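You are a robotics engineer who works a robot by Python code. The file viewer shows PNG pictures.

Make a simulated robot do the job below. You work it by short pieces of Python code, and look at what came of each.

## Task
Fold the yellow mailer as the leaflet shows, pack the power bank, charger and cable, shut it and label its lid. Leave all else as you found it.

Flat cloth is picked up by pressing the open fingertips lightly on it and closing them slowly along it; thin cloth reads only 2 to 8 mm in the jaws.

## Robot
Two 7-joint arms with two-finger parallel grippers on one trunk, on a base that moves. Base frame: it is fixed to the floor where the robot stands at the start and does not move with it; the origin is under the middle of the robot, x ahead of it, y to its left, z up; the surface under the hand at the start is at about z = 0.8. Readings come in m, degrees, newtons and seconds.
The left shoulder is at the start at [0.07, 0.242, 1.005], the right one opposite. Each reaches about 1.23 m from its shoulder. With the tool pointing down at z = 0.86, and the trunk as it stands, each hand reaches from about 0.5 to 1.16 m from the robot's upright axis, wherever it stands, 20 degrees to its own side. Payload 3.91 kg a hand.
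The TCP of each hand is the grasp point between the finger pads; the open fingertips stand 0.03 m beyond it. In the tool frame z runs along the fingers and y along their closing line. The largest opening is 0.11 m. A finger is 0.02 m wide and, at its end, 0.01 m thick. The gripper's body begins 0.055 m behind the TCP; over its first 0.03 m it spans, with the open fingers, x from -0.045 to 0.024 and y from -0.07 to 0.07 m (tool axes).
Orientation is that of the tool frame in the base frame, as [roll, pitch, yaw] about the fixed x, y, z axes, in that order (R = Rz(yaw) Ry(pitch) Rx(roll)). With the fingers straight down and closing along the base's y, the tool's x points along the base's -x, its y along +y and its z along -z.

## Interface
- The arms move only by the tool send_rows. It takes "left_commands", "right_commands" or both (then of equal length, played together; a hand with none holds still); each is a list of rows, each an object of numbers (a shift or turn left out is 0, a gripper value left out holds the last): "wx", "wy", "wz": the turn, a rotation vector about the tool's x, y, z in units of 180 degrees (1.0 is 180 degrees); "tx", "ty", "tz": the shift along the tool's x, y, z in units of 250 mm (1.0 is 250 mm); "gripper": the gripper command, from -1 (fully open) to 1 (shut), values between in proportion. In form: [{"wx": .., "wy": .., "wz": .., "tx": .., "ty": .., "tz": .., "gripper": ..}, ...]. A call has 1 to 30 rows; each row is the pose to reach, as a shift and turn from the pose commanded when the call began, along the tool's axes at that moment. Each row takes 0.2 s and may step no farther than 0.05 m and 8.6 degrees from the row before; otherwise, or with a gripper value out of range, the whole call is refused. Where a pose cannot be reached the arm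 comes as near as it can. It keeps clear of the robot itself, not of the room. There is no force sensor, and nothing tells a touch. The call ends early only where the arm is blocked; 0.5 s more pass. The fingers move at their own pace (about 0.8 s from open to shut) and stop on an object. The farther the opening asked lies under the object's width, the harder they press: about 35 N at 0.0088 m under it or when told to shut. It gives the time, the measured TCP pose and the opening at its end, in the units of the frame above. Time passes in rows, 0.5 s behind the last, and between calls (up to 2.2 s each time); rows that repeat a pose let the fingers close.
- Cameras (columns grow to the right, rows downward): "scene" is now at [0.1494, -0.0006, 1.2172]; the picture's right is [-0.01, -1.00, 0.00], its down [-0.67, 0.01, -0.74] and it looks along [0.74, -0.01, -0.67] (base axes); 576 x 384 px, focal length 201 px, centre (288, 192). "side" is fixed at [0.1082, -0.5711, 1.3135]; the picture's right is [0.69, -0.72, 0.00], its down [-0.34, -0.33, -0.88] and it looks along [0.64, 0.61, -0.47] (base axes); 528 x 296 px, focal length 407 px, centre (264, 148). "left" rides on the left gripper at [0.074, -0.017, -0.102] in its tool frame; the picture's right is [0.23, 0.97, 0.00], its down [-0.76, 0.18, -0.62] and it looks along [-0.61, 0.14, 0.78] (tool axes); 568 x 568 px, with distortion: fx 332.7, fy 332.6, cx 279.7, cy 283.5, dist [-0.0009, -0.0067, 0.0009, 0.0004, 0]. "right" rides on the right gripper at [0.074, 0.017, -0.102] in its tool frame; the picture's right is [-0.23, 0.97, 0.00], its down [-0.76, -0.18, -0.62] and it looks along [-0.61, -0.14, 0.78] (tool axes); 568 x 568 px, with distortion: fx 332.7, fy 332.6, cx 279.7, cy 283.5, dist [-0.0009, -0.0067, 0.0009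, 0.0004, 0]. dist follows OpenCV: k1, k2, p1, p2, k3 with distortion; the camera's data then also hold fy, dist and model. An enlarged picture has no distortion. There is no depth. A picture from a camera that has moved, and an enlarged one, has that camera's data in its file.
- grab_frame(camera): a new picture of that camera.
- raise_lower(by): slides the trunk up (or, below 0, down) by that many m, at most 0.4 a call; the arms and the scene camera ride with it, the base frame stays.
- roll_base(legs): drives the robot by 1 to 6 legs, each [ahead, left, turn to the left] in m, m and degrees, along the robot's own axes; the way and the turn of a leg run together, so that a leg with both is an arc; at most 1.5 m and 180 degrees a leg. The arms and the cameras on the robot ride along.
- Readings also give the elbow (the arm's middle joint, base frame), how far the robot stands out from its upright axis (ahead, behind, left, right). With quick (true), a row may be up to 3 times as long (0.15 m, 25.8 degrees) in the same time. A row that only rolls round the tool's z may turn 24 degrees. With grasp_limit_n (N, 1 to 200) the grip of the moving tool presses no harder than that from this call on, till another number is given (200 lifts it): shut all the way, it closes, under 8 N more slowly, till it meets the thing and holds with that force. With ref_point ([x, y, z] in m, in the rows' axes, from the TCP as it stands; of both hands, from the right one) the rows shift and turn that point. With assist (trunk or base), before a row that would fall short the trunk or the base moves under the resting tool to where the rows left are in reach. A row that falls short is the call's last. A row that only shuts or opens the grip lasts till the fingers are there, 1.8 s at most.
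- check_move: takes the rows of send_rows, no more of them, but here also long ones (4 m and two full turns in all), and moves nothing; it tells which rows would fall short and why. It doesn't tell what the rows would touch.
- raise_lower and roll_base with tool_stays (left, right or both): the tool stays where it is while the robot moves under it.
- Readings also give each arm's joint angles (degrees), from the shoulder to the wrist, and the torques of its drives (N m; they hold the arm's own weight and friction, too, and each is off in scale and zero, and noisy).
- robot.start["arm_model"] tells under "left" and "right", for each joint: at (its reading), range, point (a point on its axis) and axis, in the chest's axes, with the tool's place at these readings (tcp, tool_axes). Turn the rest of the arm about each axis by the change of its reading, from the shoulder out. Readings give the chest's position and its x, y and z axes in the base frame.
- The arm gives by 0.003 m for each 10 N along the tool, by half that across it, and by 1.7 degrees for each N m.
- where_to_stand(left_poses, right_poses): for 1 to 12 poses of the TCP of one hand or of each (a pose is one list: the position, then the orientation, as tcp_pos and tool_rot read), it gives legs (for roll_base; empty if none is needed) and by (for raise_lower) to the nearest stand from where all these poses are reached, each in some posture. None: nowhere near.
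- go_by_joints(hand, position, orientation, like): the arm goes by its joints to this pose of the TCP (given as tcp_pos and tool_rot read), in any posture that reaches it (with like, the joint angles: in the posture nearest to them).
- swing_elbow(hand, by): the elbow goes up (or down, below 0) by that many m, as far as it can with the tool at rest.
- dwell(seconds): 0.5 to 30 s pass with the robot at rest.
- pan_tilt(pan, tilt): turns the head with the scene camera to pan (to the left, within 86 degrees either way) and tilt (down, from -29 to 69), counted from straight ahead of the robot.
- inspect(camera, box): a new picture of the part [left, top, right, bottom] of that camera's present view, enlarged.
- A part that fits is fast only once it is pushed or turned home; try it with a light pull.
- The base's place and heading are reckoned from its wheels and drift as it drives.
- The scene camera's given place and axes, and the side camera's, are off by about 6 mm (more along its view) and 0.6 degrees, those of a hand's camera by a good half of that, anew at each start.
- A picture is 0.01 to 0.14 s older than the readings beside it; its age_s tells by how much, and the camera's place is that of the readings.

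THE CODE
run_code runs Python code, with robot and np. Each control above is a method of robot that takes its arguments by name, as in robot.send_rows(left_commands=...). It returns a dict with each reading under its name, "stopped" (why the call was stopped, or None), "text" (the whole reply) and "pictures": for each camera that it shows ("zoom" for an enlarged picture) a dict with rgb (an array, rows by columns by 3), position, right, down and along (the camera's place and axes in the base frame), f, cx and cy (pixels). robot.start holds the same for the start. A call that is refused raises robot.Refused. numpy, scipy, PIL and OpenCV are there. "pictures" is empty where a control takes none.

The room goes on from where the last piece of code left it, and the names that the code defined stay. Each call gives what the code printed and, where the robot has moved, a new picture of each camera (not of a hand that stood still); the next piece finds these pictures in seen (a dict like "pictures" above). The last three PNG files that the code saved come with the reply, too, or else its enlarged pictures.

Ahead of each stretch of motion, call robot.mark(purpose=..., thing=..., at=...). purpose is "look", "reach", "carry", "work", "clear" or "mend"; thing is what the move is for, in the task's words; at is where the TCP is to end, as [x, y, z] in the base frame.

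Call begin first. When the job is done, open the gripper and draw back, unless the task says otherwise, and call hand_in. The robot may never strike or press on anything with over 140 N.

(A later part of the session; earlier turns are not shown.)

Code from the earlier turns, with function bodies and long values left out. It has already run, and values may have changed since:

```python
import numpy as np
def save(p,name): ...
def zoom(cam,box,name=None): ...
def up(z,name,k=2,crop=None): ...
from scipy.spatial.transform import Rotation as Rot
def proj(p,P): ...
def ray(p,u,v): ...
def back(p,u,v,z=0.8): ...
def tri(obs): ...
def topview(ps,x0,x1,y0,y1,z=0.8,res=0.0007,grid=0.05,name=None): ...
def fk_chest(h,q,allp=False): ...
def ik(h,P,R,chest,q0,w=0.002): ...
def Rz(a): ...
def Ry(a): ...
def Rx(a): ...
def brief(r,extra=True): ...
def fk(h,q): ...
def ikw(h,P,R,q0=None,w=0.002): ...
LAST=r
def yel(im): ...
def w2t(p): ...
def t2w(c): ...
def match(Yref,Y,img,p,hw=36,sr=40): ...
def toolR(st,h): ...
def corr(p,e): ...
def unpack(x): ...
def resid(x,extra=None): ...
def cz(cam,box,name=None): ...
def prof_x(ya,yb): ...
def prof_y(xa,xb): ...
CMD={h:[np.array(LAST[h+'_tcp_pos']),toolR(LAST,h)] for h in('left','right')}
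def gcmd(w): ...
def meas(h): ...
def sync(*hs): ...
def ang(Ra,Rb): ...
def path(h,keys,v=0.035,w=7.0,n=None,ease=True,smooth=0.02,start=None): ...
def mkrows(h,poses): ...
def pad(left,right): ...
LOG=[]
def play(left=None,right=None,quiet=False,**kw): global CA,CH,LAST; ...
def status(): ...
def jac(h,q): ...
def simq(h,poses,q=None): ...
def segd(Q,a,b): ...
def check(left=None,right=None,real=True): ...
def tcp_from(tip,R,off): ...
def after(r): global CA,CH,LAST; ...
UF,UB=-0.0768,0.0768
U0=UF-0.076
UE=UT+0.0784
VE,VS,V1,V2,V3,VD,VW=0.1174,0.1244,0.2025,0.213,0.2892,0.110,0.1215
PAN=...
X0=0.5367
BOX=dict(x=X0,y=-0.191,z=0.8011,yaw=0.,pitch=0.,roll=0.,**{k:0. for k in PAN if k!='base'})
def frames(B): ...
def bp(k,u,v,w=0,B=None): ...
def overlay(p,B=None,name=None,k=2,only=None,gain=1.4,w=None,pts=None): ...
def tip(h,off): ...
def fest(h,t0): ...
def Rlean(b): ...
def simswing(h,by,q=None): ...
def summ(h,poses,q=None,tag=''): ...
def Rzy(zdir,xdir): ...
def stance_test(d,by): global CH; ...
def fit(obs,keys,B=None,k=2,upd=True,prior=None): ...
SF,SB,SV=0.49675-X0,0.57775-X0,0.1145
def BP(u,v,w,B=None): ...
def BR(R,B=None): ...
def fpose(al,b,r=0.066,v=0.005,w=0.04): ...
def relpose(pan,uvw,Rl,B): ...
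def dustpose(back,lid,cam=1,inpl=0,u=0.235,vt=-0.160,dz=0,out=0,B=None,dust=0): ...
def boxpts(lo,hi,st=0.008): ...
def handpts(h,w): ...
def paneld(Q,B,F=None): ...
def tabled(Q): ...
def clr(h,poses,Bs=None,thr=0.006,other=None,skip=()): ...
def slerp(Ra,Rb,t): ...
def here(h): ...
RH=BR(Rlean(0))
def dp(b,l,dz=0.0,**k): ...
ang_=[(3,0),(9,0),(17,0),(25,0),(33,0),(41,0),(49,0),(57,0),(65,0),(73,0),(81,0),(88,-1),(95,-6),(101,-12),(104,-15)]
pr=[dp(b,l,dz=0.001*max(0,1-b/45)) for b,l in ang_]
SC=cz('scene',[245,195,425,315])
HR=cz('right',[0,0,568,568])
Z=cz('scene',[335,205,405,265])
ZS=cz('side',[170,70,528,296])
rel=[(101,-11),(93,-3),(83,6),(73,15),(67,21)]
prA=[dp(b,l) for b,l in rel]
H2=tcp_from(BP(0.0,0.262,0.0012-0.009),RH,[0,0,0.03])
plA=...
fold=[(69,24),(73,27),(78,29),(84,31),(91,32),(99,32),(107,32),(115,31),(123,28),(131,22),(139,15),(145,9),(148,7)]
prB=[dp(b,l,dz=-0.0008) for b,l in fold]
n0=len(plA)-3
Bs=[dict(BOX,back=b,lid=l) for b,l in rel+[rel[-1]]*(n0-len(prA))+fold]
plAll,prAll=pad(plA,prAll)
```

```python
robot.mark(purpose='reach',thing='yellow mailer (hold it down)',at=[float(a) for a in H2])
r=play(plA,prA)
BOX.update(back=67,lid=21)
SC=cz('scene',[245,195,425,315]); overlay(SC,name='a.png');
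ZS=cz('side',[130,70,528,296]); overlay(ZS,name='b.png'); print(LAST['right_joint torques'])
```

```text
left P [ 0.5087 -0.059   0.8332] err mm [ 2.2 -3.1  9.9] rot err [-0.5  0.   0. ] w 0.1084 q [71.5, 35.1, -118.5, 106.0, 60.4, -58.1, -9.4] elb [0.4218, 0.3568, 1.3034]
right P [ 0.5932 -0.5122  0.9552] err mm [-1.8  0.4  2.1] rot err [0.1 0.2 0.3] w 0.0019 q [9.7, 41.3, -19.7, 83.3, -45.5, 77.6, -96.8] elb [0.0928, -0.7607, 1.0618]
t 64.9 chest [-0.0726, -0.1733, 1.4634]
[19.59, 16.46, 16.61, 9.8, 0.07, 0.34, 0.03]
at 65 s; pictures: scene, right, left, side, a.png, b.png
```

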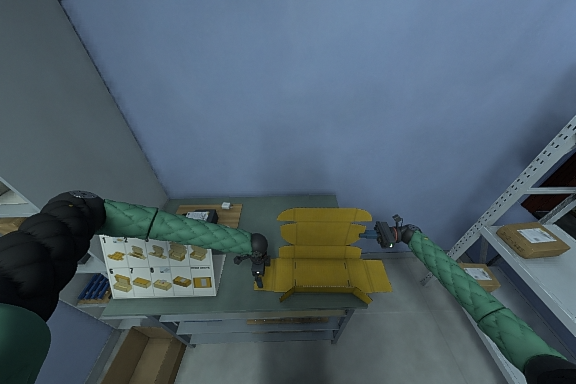

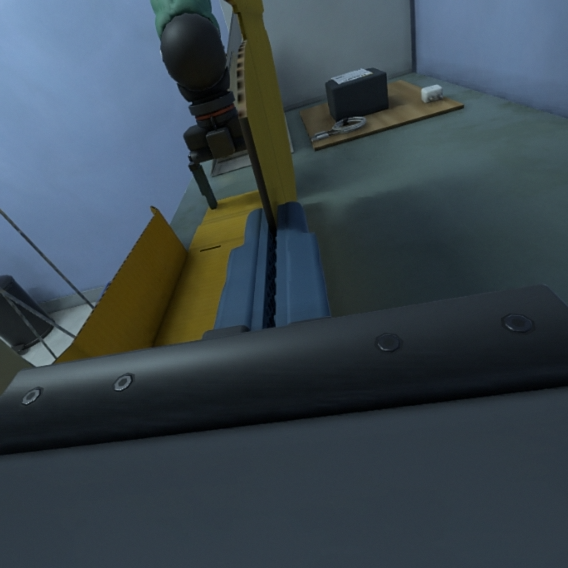

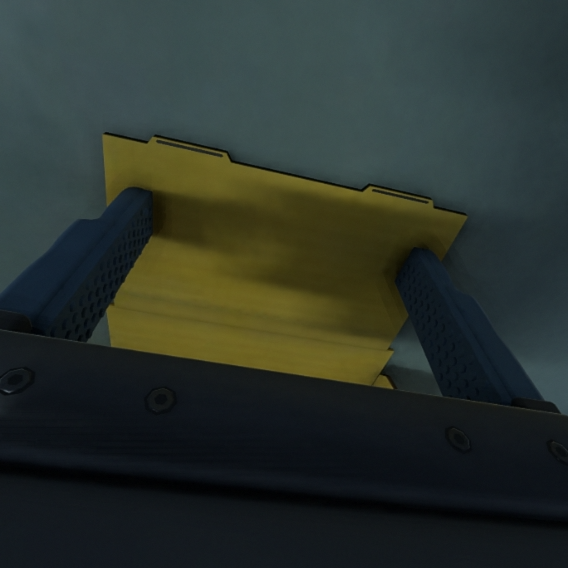

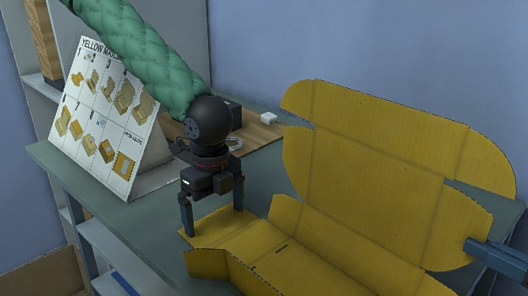

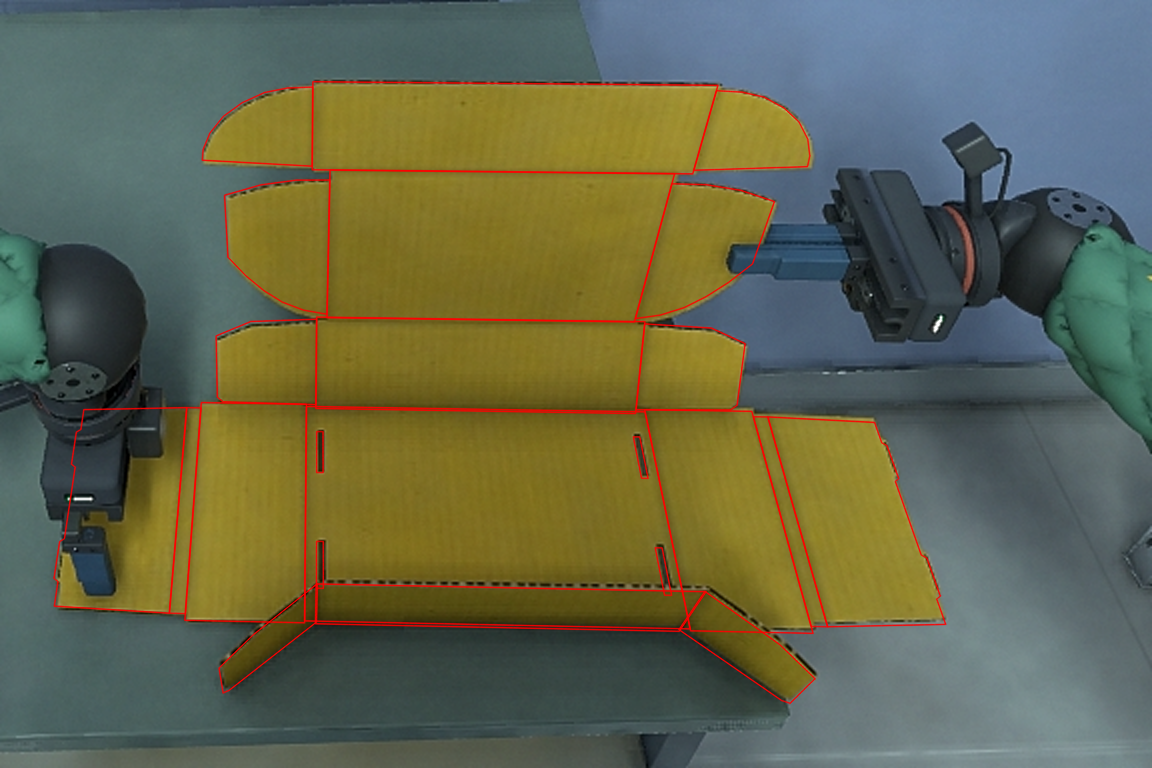

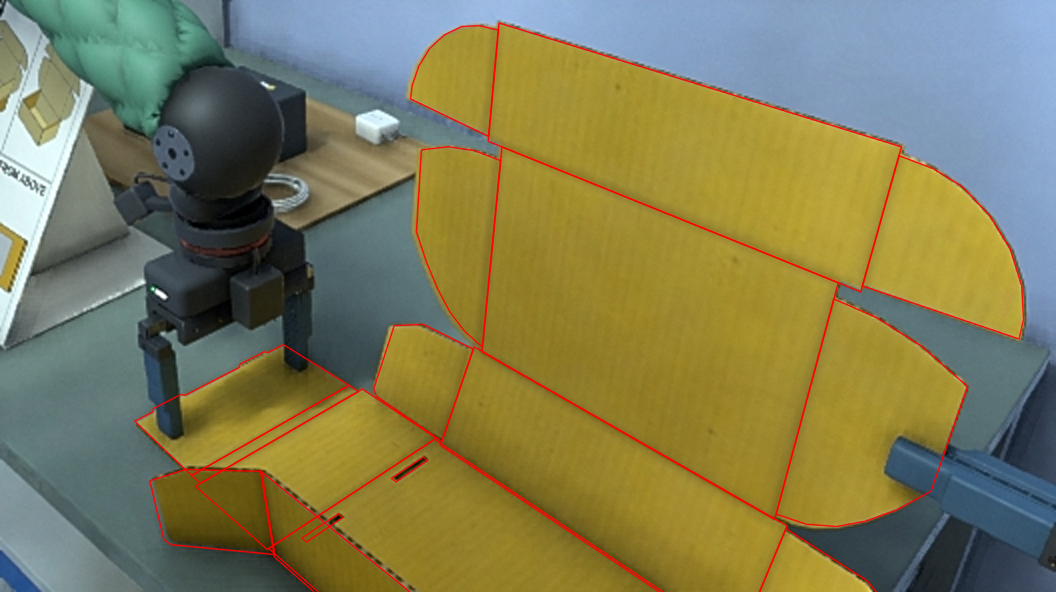

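```python
prB=[dp(b,l,dz=0.0) for b,l in fold]
robot.mark(purpose='work',thing='back wall of the mailer',at=[float(a) for a in prB[-1][0]])
r=play(right=prB)
BOX.update(back=148,lid=7)
SC=cz('scene',[245,225,425,345]); overlay(SC,name='a.png');
ZS=cz('side',[130,70,528,296]); overlay(ZS,name='b.png'); print(LAST['right_joint torques'])
HR=cz('right',[0,0,568,568]); overlay(HR,name='c.png');
```

```text
left P [ 0.5093 -0.0576  0.8326] err mm [ 2.8 -1.7  9.3] rot err [-0.6 -0.1 -0.8] w 0.1085 q [71.6, 35.1, -118.6, 105.8, 60.7, -58.0, -10.3] elb [0.4195, 0.3539, 1.3028]
right P [ 0.4234 -0.5038  0.881 ] err mm [0.3 0.7 4.7] rot err [ 0.7 -1.2 -0.9] w 0.0023 q [-12.7, 33.1, -2.8, 93.2, -55.7, 82.6, -168.4] elb [-0.0732, -0.7058, 1.0154]
t 68.0 chest [-0.0734, -0.1723, 1.4632]
[0.36, 12.31, 9.84, 8.54, -0.64, 1.43, 0.82]
at 69 s; pictures: scene, right, side, a.png, b.png, c.png
```

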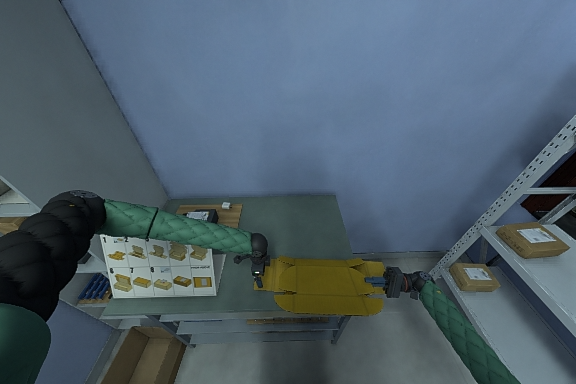

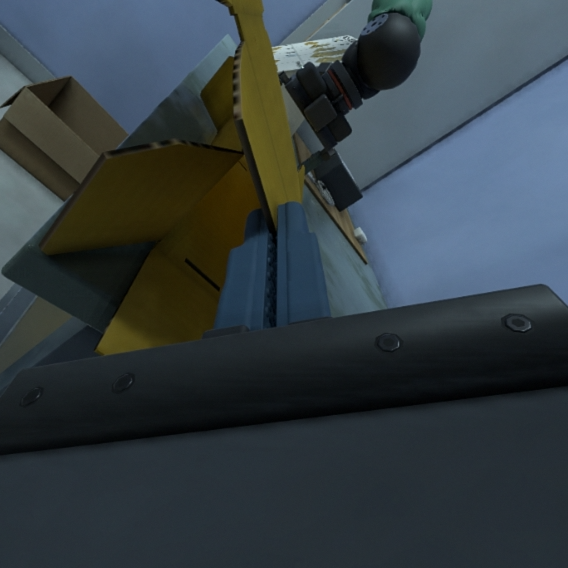

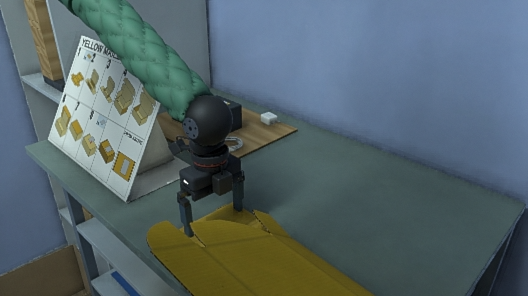

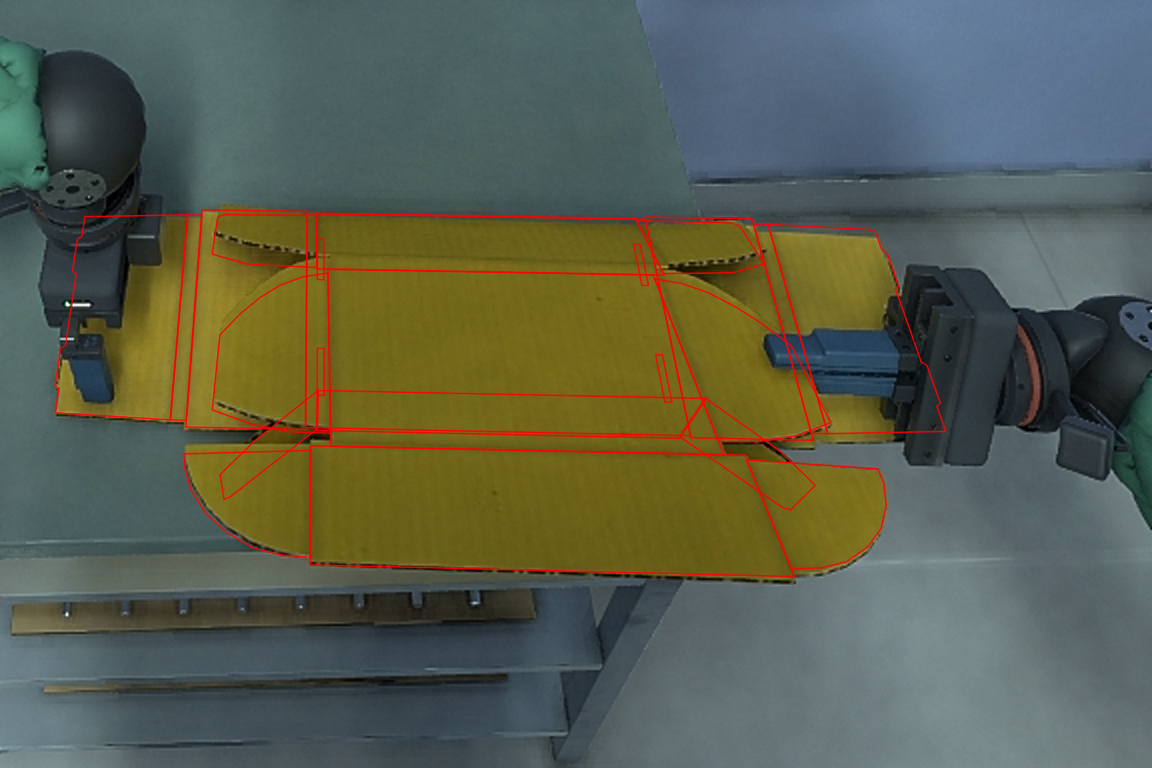

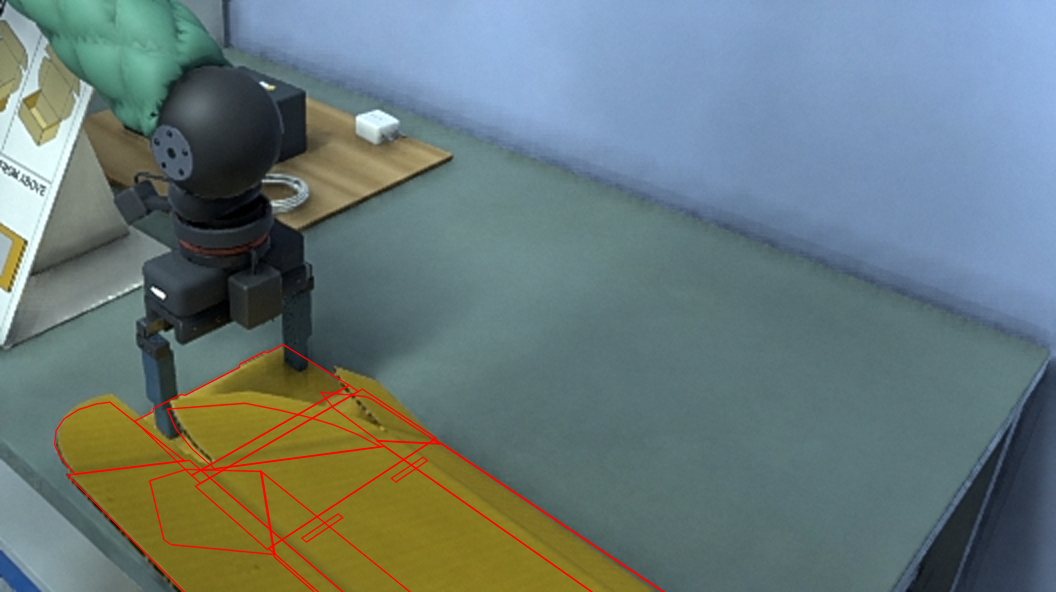

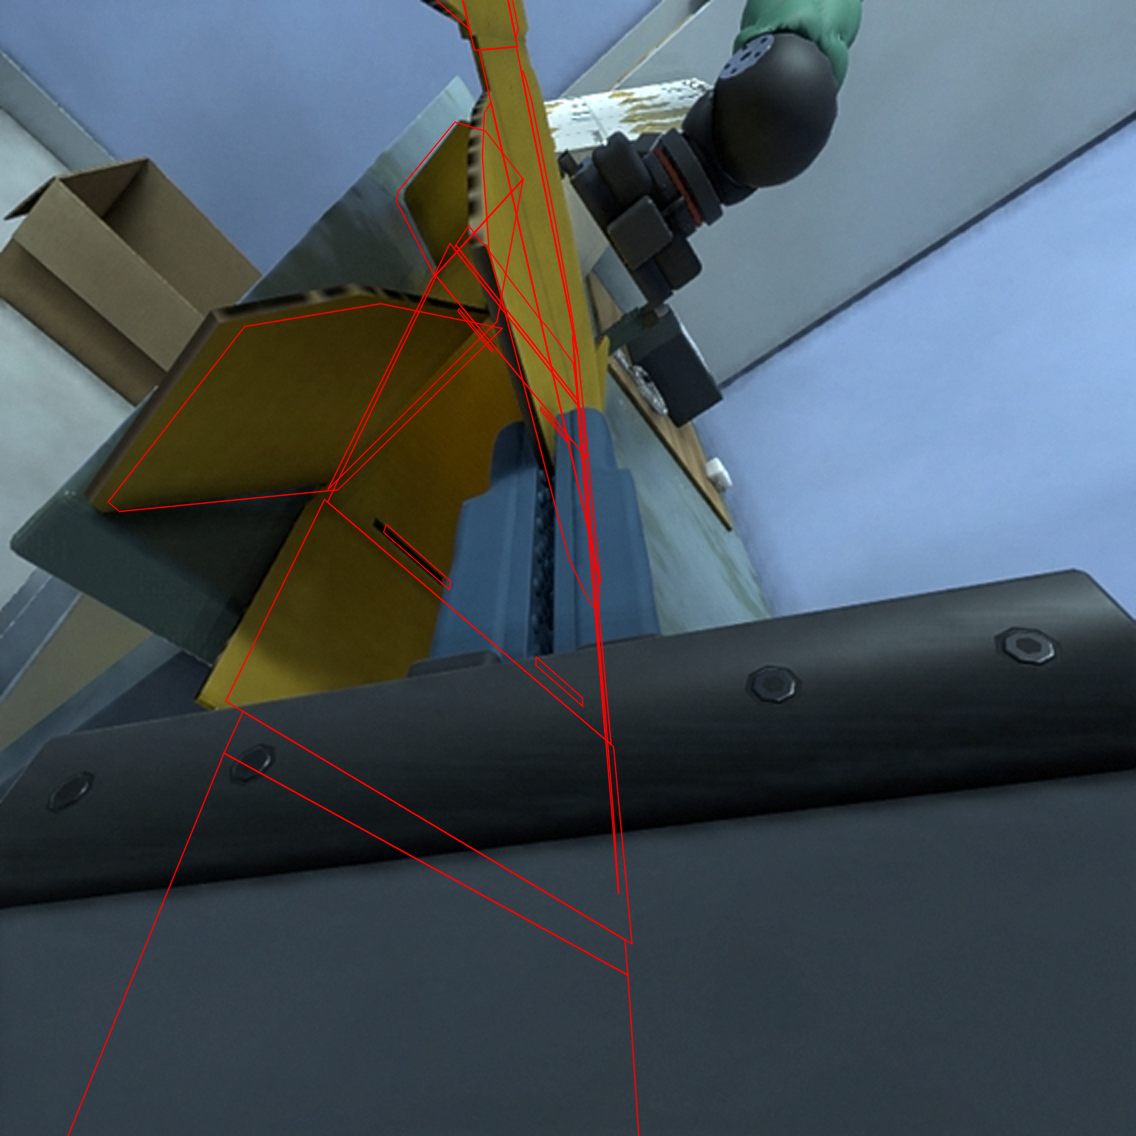

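```python
ret=[(144,10),(136,17),(127,24),(118,29),(110,31),(106,32),(105,32)]
pr=[dp(b,l,dz=0.001) for b,l in ret]
robot.mark(purpose='work',thing='back wall of the mailer',at=[float(a) for a in pr[-1][0]])
r=play(right=pr)
BOX.update(back=105,lid=32)
SC=cz('scene',[245,215,425,335]); overlay(SC,name='a.png');
ZS=cz('side',[130,120,440,296]); overlay(ZS,name='b.png'); print(LAST['right_joint torques'])
```

```text
left P [ 0.5093 -0.0557  0.8329] err mm [2.8 0.2 9.6] rot err [-0.5  0.   0.5] w 0.1085 q [71.5, 35.2, -118.5, 105.9, 60.6, -58.2, -9.2] elb [0.4188, 0.3583, 1.3021]
right P [ 0.4824 -0.5065  0.9313] err mm [-0.6  0.8 -0.8] rot err [0.  0.4 0.8] w 0.0018 q [-5.9, 37.5, -7.0, 93.6, -52.5, 80.5, -144.3] elb [-0.0174, -0.7347, 1.0296]
t 71.2 chest [-0.0737, -0.1729, 1.4628]
[14.58, 16.15, 18.97, 10.44, 0.96, 0.0, -0.24]
at 71 s; pictures: scene, right, side, a.png, b.png
```

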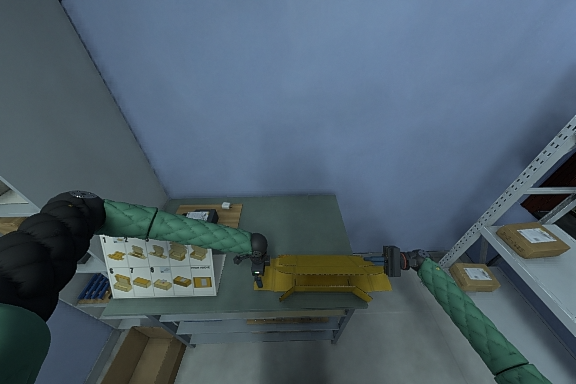

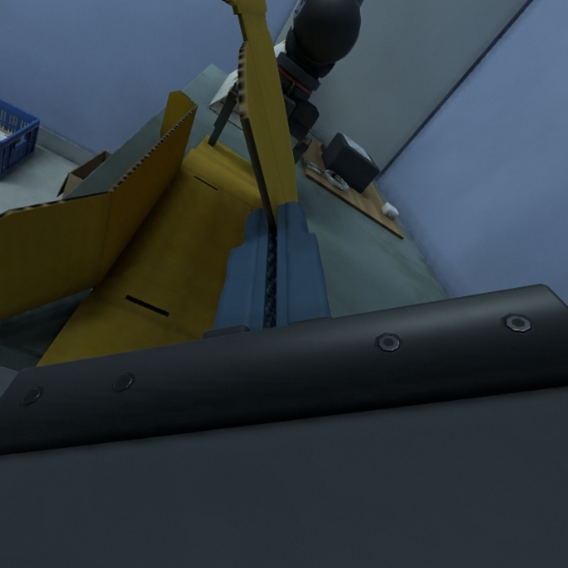

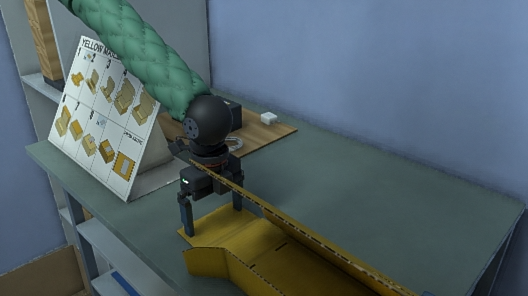

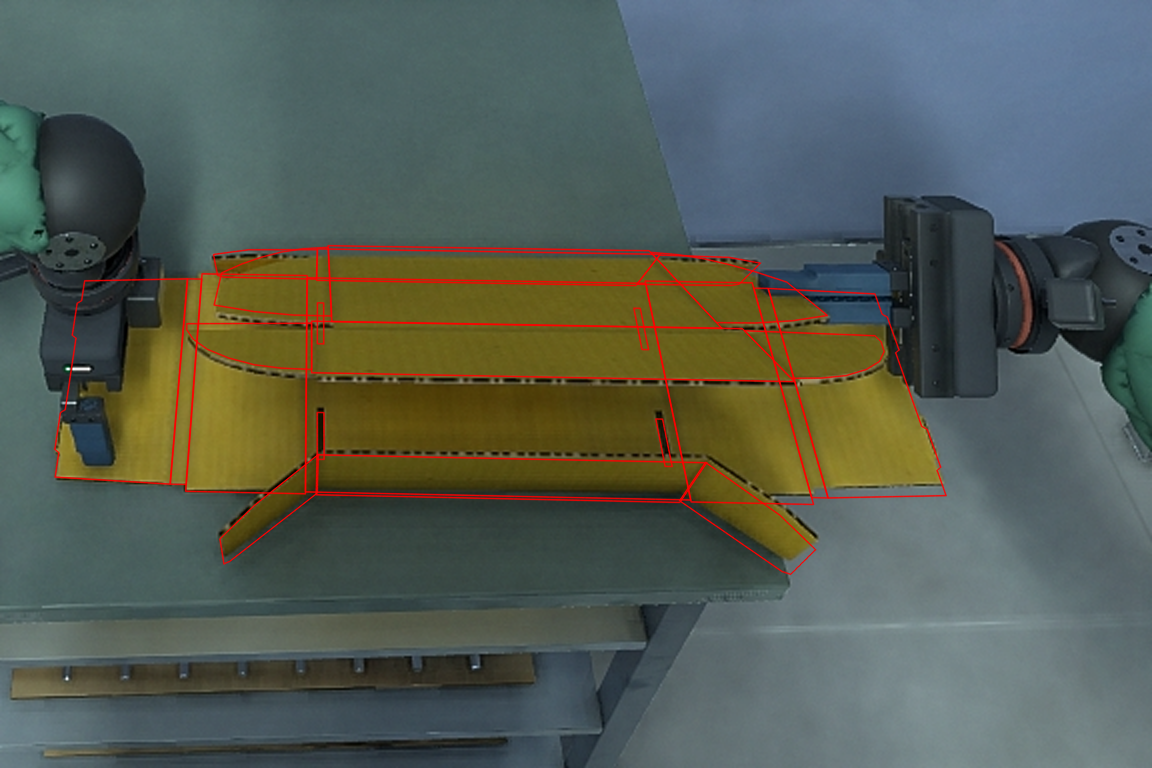

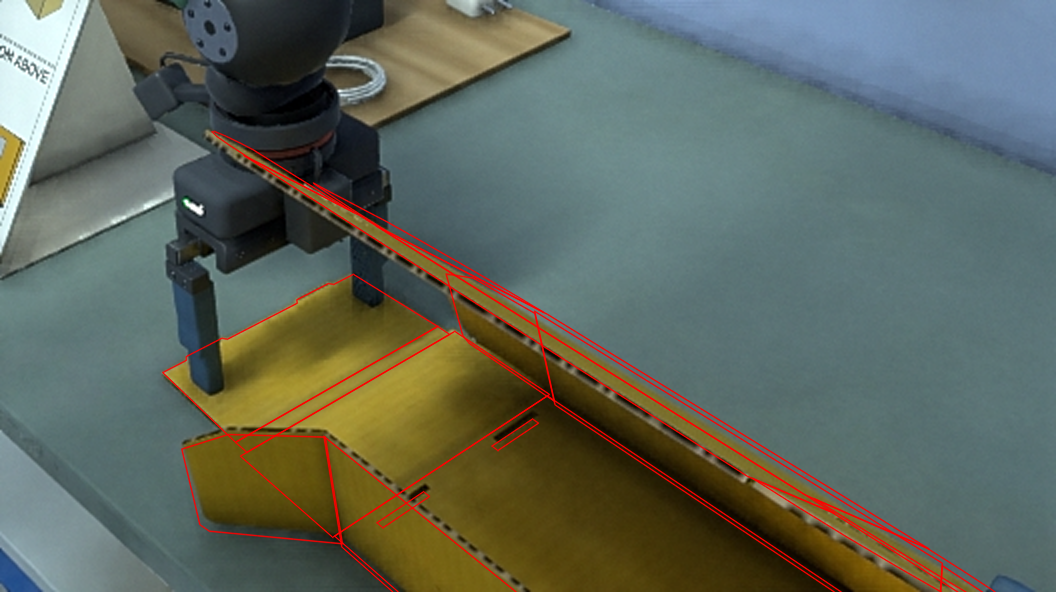

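```python
Z1=cz('scene',[250,245,330,305]); overlay(Z1,name='a.png',only=['bearL','outL','base','fearL'])
Z2=cz('scene',[325,245,405,305]); overlay(Z2,name='b.png',only=['bearR','outR','base','fearR'])
HR=cz('right',[0,0,400,400]); overlay(HR,name='c.png');
```

```text
at 71 s; pictures: a.png, b.png, c.png
```

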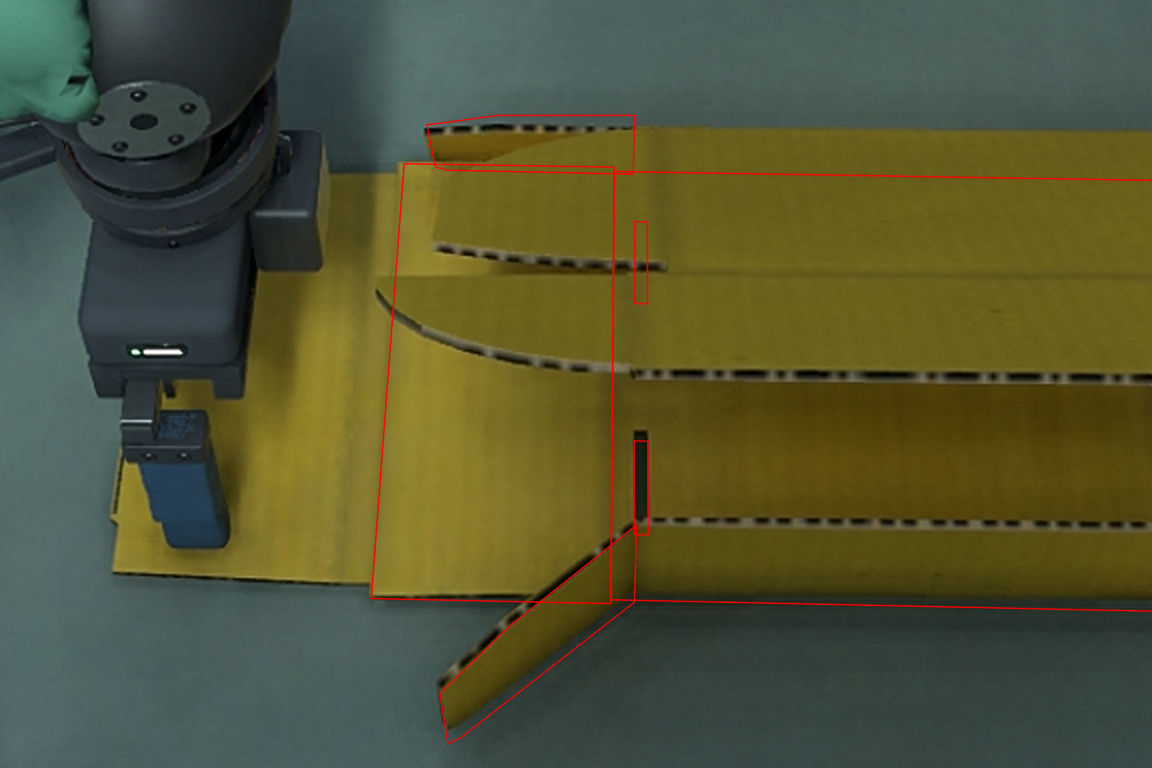

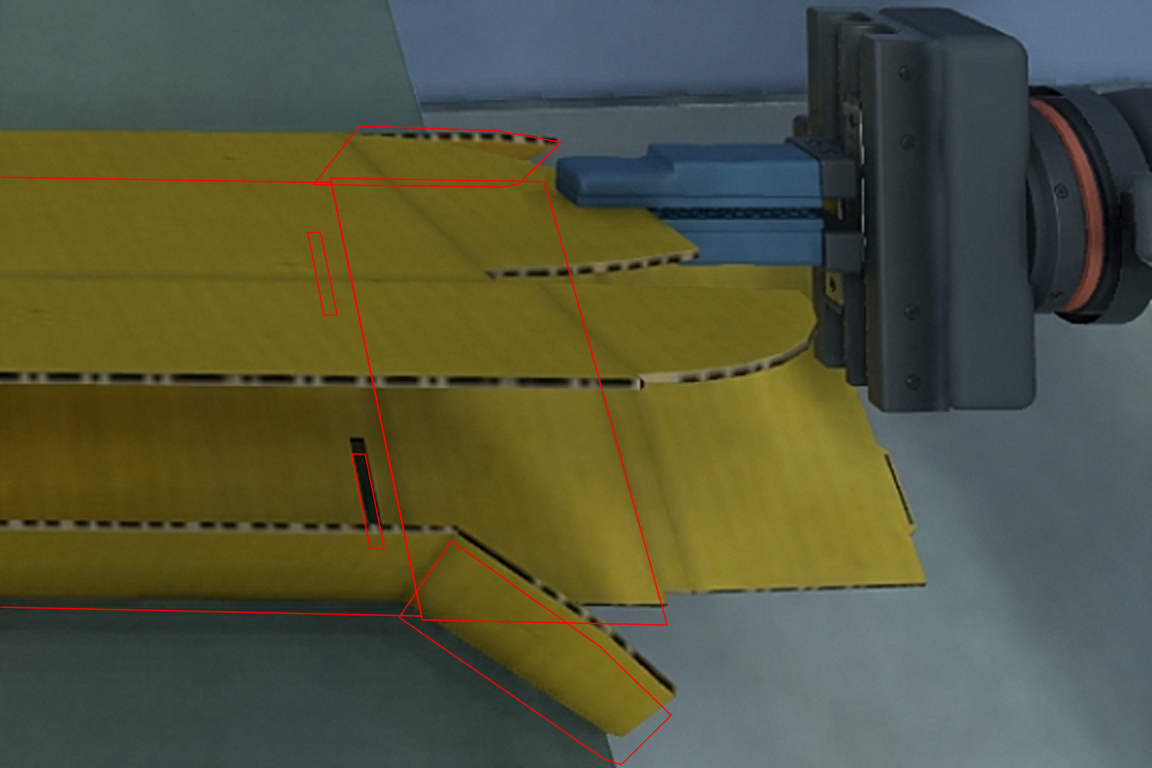

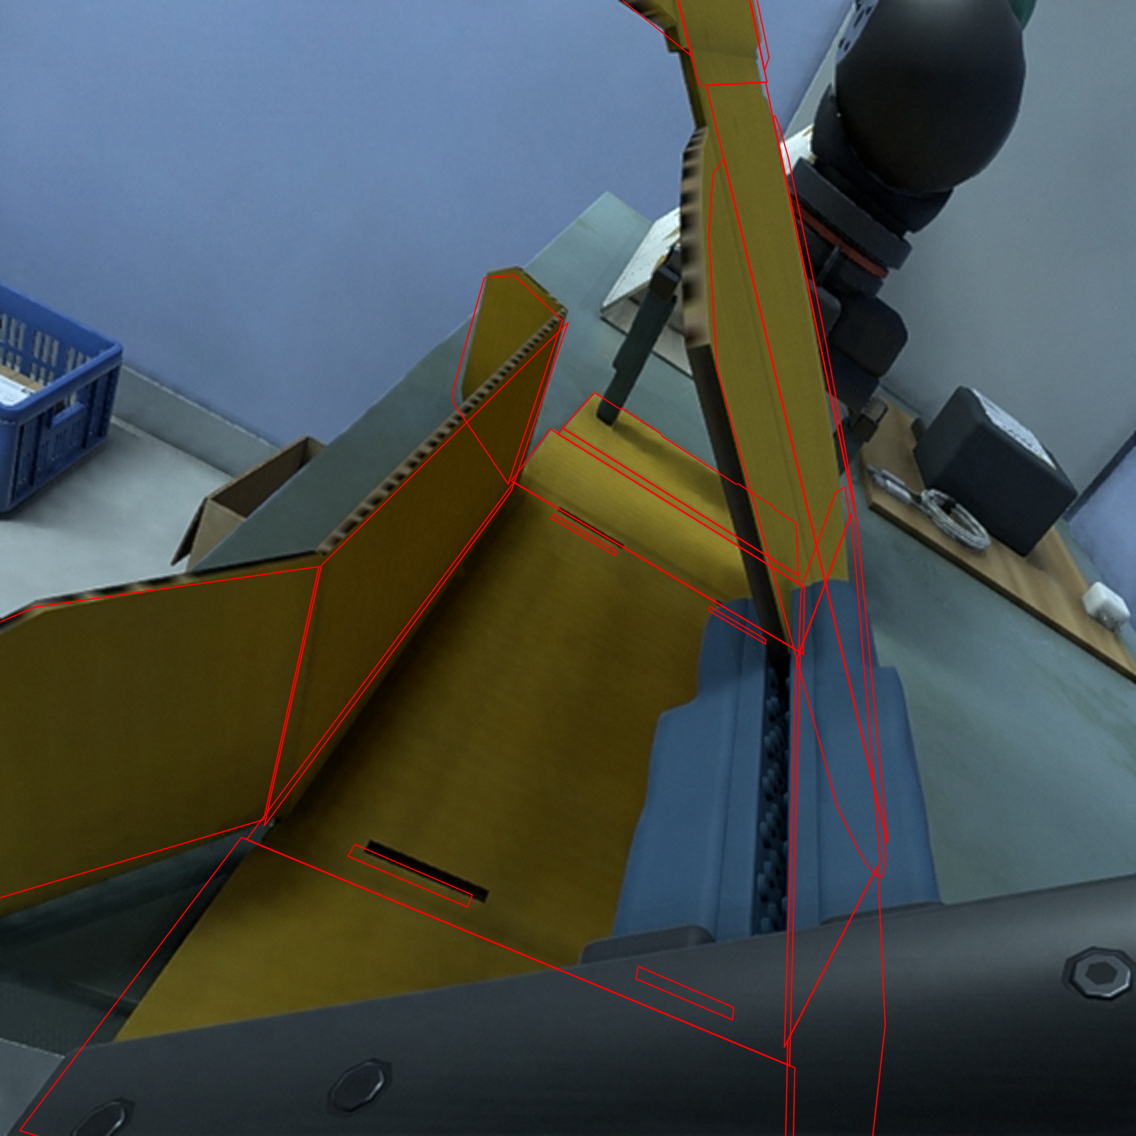

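```python
B1=fit([(Z1,'bearL',(.6745-X0,.1903,0),(426,130)),(Z1,'front',(U0,VE,0),(637,521)),(Z1,'base',(.5125-X0,SV),(641,431)),(Z1,'tuck',(UE,VW,0),(632,373)),
 (Z2,'bearR',(.6745-X0,-.1903,0),(553,142)),(Z2,'front',(U0,-VE,0),(456,529)),(Z2,'outR',(.4587-X0,-V1),(665,603)),(Z2,'base',(.5125-X0,-SV),(357,438)),(Z2,'tuck',(UE,-VW,0),(642,384)),(Z2,'dustR',(.8225-X0,-.179,0),(697,254)),
 (ZS,'base',(SB,SV),(516,427)),(ZS,'front',(U0,VE,0),(326,431)),(ZS,'tuck',(UE,VW,0),(352,219)) ,(HR,'base',(SF,-SV),(427,871)),(HR,'front',(U0,-VE,0),(322,554))][:12]+[(HR,'base',(SF,-SV),(427,871)),(HR,'front',(U0,-VE,0),(322,554))],
 ['x','y','z','yaw','roll','pitch','back','lid','front','bearL','bearR'],upd=False)
def earpose(pan,a,B,ut=UB+0.045,vt=0.160,inpl=35,out=0,w=0.0,s=1):
    c,sn=np.cos(np.radians(inpl)),np.sin(np.radians(inpl)); zl=np.array([-c,-s*sn,0]); Rl=Rzy(zl,[0,1,0])
    B=dict(B); B[pan]=a; P,R=relpose(pan,np.array([ut,s*vt,0])-zl*out,Rl,B); return (P-R[:,2]*0.03,R,w)
B2=dict(B1); B2['z']-=0.003
e0=earpose('bearL',B2['bearL'],B2,out=0.05,w=0.03); e1=earpose('bearL',B2['bearL'],B2,w=0.03)
pl=path('left',[(CMD['left'][0]+[0,0.004,0.035],slerp(RH,e0[1],0.15),0.08,0.02),e0,e1],v=0.02,smooth=0.008)
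summ('left',pl); clr('left',pl,B2)
an=np.arange(-12,-101,-8); pe=[earpose('bearL',a,B2) for a in an]
summ('left',pl+pe); clr('left',pe,[dict(B2,bearL=a) for a in an],skip=('f:bearL',))
```

```text
{'x': (0.4968, 0.0002), 'y': (-0.317, 0.0002), 'z': (0.8041, 0.0003), 'yaw': (-2.04, 0.0631), 'roll': (0.4185, 0.089), 'pitch': (1.0468, 0.3203), 'back': (111.2172, 0.869), 'lid': (26.0365, 1.1939), 'front': (81.0855, 0.4617), 'bearL': (-0.514, 0.8911), 'bearR': (-0.2079, 0.7753)} res mm [0.9 0.2 0.3 0.2 1.3 0.3 0.6 0.4 0.5 0.4 0.5 1.2 1.5 0.3]
 left 11 end [  63.   39. -108.  105.   42.  -25.  -11.] margin [ 98.  58.  28.  34. 104.  58. 161.] err 0.0 elb [0.37 0.39 1.26] leaf 0.048 maxstep 6.0
left 0 f+:innL -1; f+:table 2; f-:innL -1; f-:table 0
left 9 body:dustL 4
left 10 body:dustL 1
 left 23 end [  86.    7. -132.   82.  106.  -59. -124.] margin [82. 30.  8. 34. 55. 56. 48.] err 0.0 elb [0.52 0.11 1.4 ] leaf 0.039 maxstep 24.0
at 71 s; pictures: none, as the robot has not moved
```

```python
EK=dict(ut=UB+0.043,vt=0.163,inpl=41)
e0=earpose('bearL',0,B2,out=0.045,w=0.03,**EK); e1=earpose('bearL',0,B2,w=0.03,**EK)
pl=path('left',[(CMD['left'][0]+[0,0.004,0.035],slerp(RH,e0[1],0.15),0.08,0.02),e0,e1],v=0.02,smooth=0.008)
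pe=[earpose('bearL',a,B2,**EK) for a in an]
summ('left',pl+pe); clr('left',pl,B2); clr('left',pe,[dict(B2,bearL=a) for a in an],skip=('f:bearL',))
pr=[(CMD['right'][0]+[0,0,-0.002],CMD['right'][1],0),(CMD['right'][0]+[0,0,-0.0045],CMD['right'][1],0)]
robot.mark(purpose='reach',thing='back left ear of the mailer',at=[float(a) for a in e1[0]])
r=play(pl,pr)
BOX.update(B2)
SC=cz('scene',[245,215,425,335]); overlay(SC,name='a.png');
HL=cz('left',[0,0,568,568]); overlay(HL,name='b.png');
```

```text
left 23 end [  87.    4. -135.   77.  117.  -61. -132.] margin [83. 27.  8. 34. 35. 54. 40.] err 0.0 elb [0.53 0.08 1.41] leaf 0.025 maxstep 59.0
left 0 f+:innL -1; f+:table 2; f-:innL -1; f-:table 0
left P [ 0.5606 -0.1347  0.8632] err mm [3.2 2.1 0.6] rot err [ 0.1 -0.2  0.4] w 0.03 q [61.3, 41.3, -107.0, 104.1, 45.9, -18.7, -16.1] elb [0.3612, 0.4024, 1.2499]
right P [ 0.4823 -0.5078  0.9273] err mm [-0.7 -0.5 -0.3] rot err [-0.1  0.   0.5] w 0.0017 q [-6.0, 37.3, -6.8, 93.0, -52.7, 80.5, -145.2] elb [-0.0211, -0.7356, 1.0281]
t 74.5 chest [-0.0714, -0.1723, 1.4645]
at 74 s; pictures: scene, right, left, side, a.png, b.png
```

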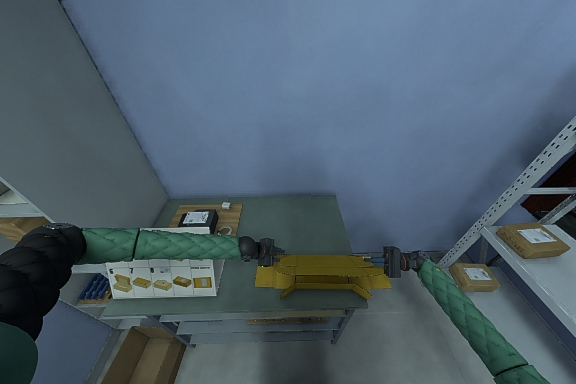

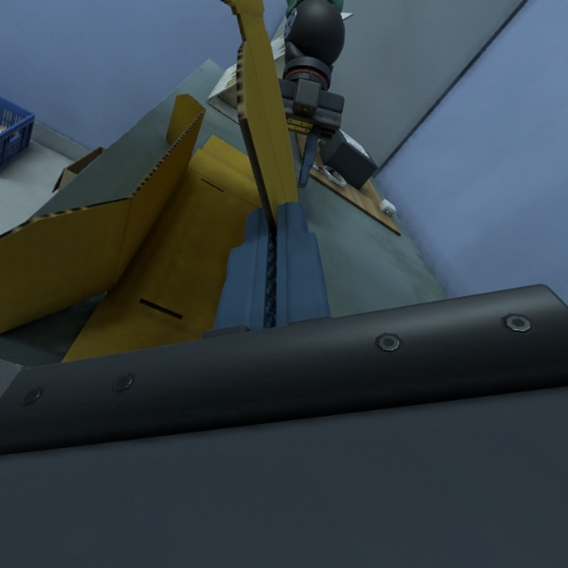

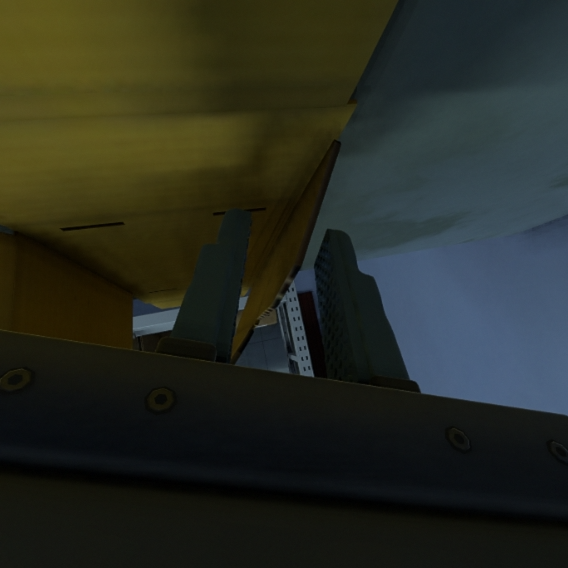

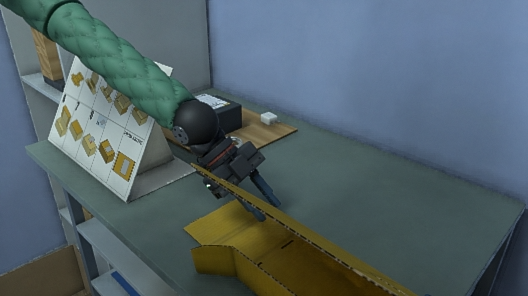

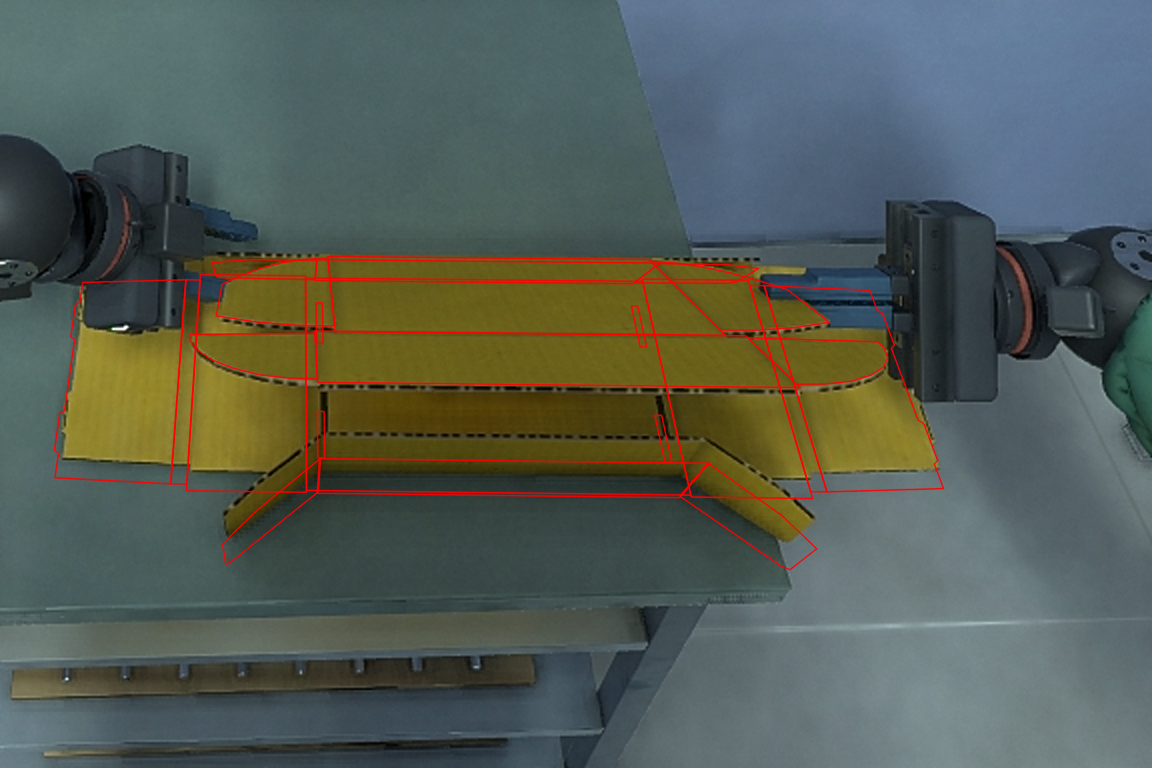

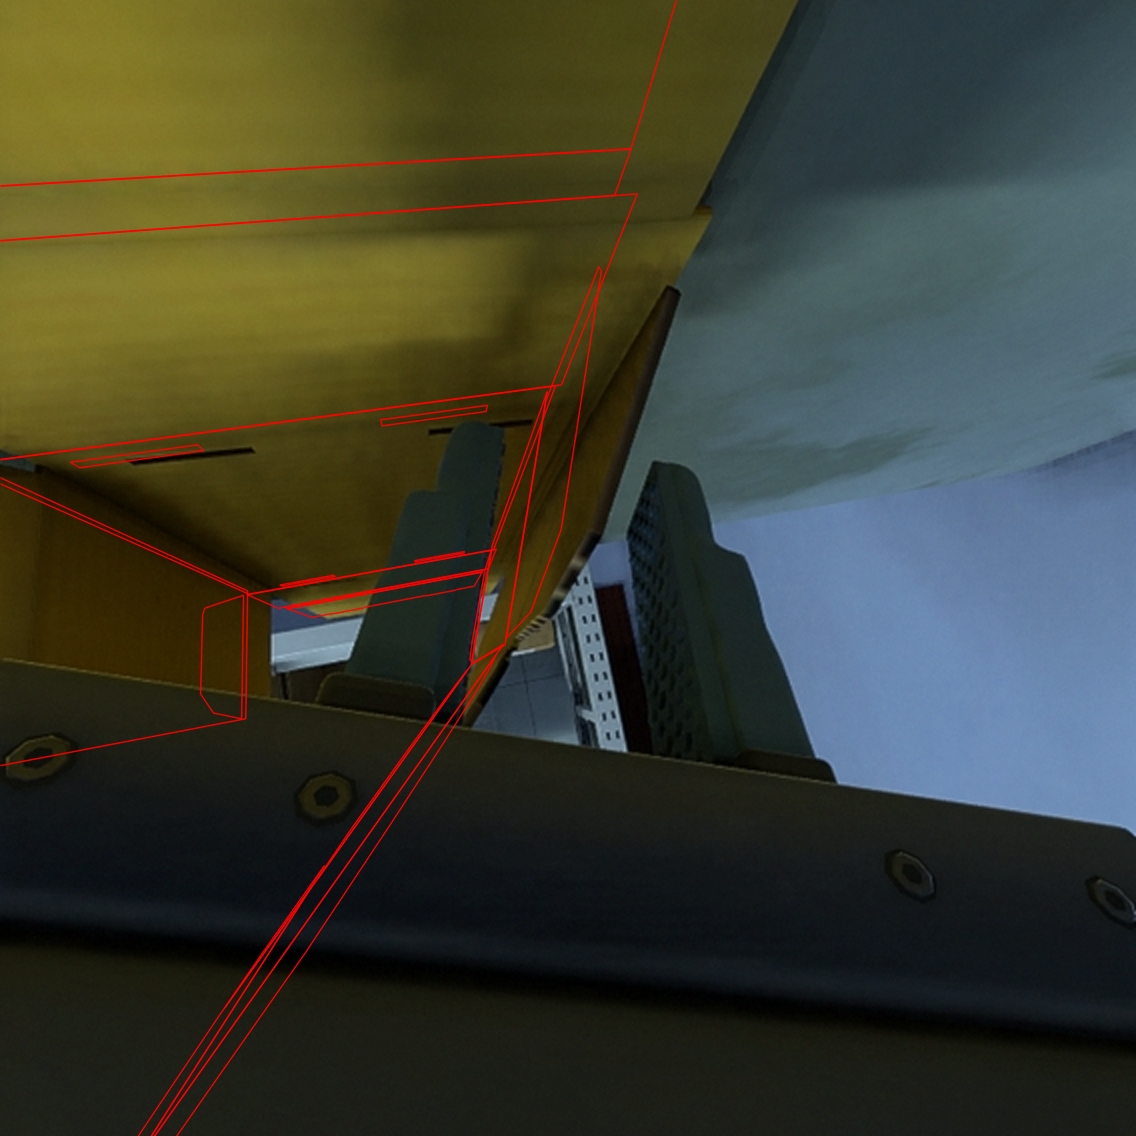

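```python
sync('left')
ZS=cz('side',[160,150,400,296])
fit([(SC,'front',(U0,VE,0),(323,434)),(SC,'front',(U0,-VE,0),(705,438)),(SC,'innL',(.466-X0,V3),(63,458)),(SC,'outR',(.4587-X0,-V1),(808,478)),(SC,'innR',(.466-X0,-V3),(939,470)),
 (SC,'tuck',(UE,VW,0),(318,387)),(SC,'tuck',(UE,-VW,0),(797,390)),(SC,'dustR',(.8225-X0,-.179,0),(828,325)),(SC,'bearR',(.6745-X0,-.1903,0),(757,261)),
 (HL,'bearL',(.622-X0,.1903,0),(674,289)),(HL,'bearL',(.6745-X0,.1903,0),(594,537)),(HL,'outL',(.6153-X0,V1),(711,210)),(HL,'base',(SF,SV),(192,456))],
 ['x','y','z','yaw','roll','pitch','back','lid','front','bearL','bearR'])
overlay(HL,name='b.png'); overlay(ZS,name='a.png')
P,R=meas('left'); Re,te=frames(BOX)['bearL']; print('tip in ear frame',Re.T@(P+R[:,2]*0.03-te),'axes',Re.T@R)
def about(P,R,p0,axis,a):
    Q=Rot.from_rotvec(np.array(axis)/np.linalg.norm(axis)*np.radians(a)).as_matrix(); return p0+Q@(P-p0),Q@R
def hinge(pan,B=None):
    par,hg,_=PAN[pan]; R,t=frames(B or BOX)[par]; return R@np.r_[hg[0],0.]+t,R@np.r_[hg[1],0.]
for inpl in (41,34,28):
    e=earpose('bearL',BOX['bearL'],BOX,ut=UB+0.043,vt=0.165,inpl=inpl)
    pe=path('left',[e])+[earpose('bearL',a,BOX,ut=UB+0.043,vt=0.165,inpl=inpl) for a in np.arange(-6,-100,-6)]
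    print(inpl,[np.round(q[4:]).astype(int).tolist() for q,_ in simq('left',pe)][:12]); clr('left',[e],skip=('f:bearL',))
```

```text
{'x': (0.5097, 0.0002), 'y': (-0.3187, 0.0002), 'z': (0.803, 0.0003), 'yaw': (-2.127, 0.0501), 'roll': (0.2408, 0.0783), 'pitch': (-0.5868, 0.2555), 'back': (118.8789, 0.6045), 'lid': (17.1331, 0.8052), 'front': (83.4488, 0.4282), 'bearL': (-1.9493, 0.454), 'bearR': (-0.5831, 0.6215)} res mm [1.5 0.2 2.2 0.5 1.1 0.5 1.6 1.  1.2 0.2 1.5 1.  0.8]
tip in ear frame [0.1214 0.1664 0.0048] axes [[-0.6422 -0.1584 -0.75  ]
 [ 0.7549  0.0393 -0.6547]
 [ 0.1332 -0.9866  0.0943]]
41 [[40, -18, -16], [34, -19, -17], [39, -17, -20], [46, -15, -25], [53, -11, -30], [61, -6, -33], [98, -3, -68], [95, -18, -77], [99, -23, -84], [101, -28, -90], [102, -32, -95], [103, -37, -99]]
34 [[44, -20, -16], [37, -24, -14], [32, -27, -13], [29, -29, -12], [33, -28, -16], [40, -27, -23], [46, -25, -29], [53, -24, -36], [61, -23, -43], [69, -21, -51], [77, -21, -60], [85, -22, -69]]
left 0 body:dustL 3
28 [[43, -21, -15], [35, -28, -12], [29, -34, -10], [26, -37, -9], [30, -37, -13], [35, -36, -20], [40, -35, -26], [46, -35, -32], [51, -34, -39], [56, -34, -46], [61, -34, -52], [66, -35, -59]]
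left 0 body:dustL -1
at 74 s; pictures: b.png, a.png
```

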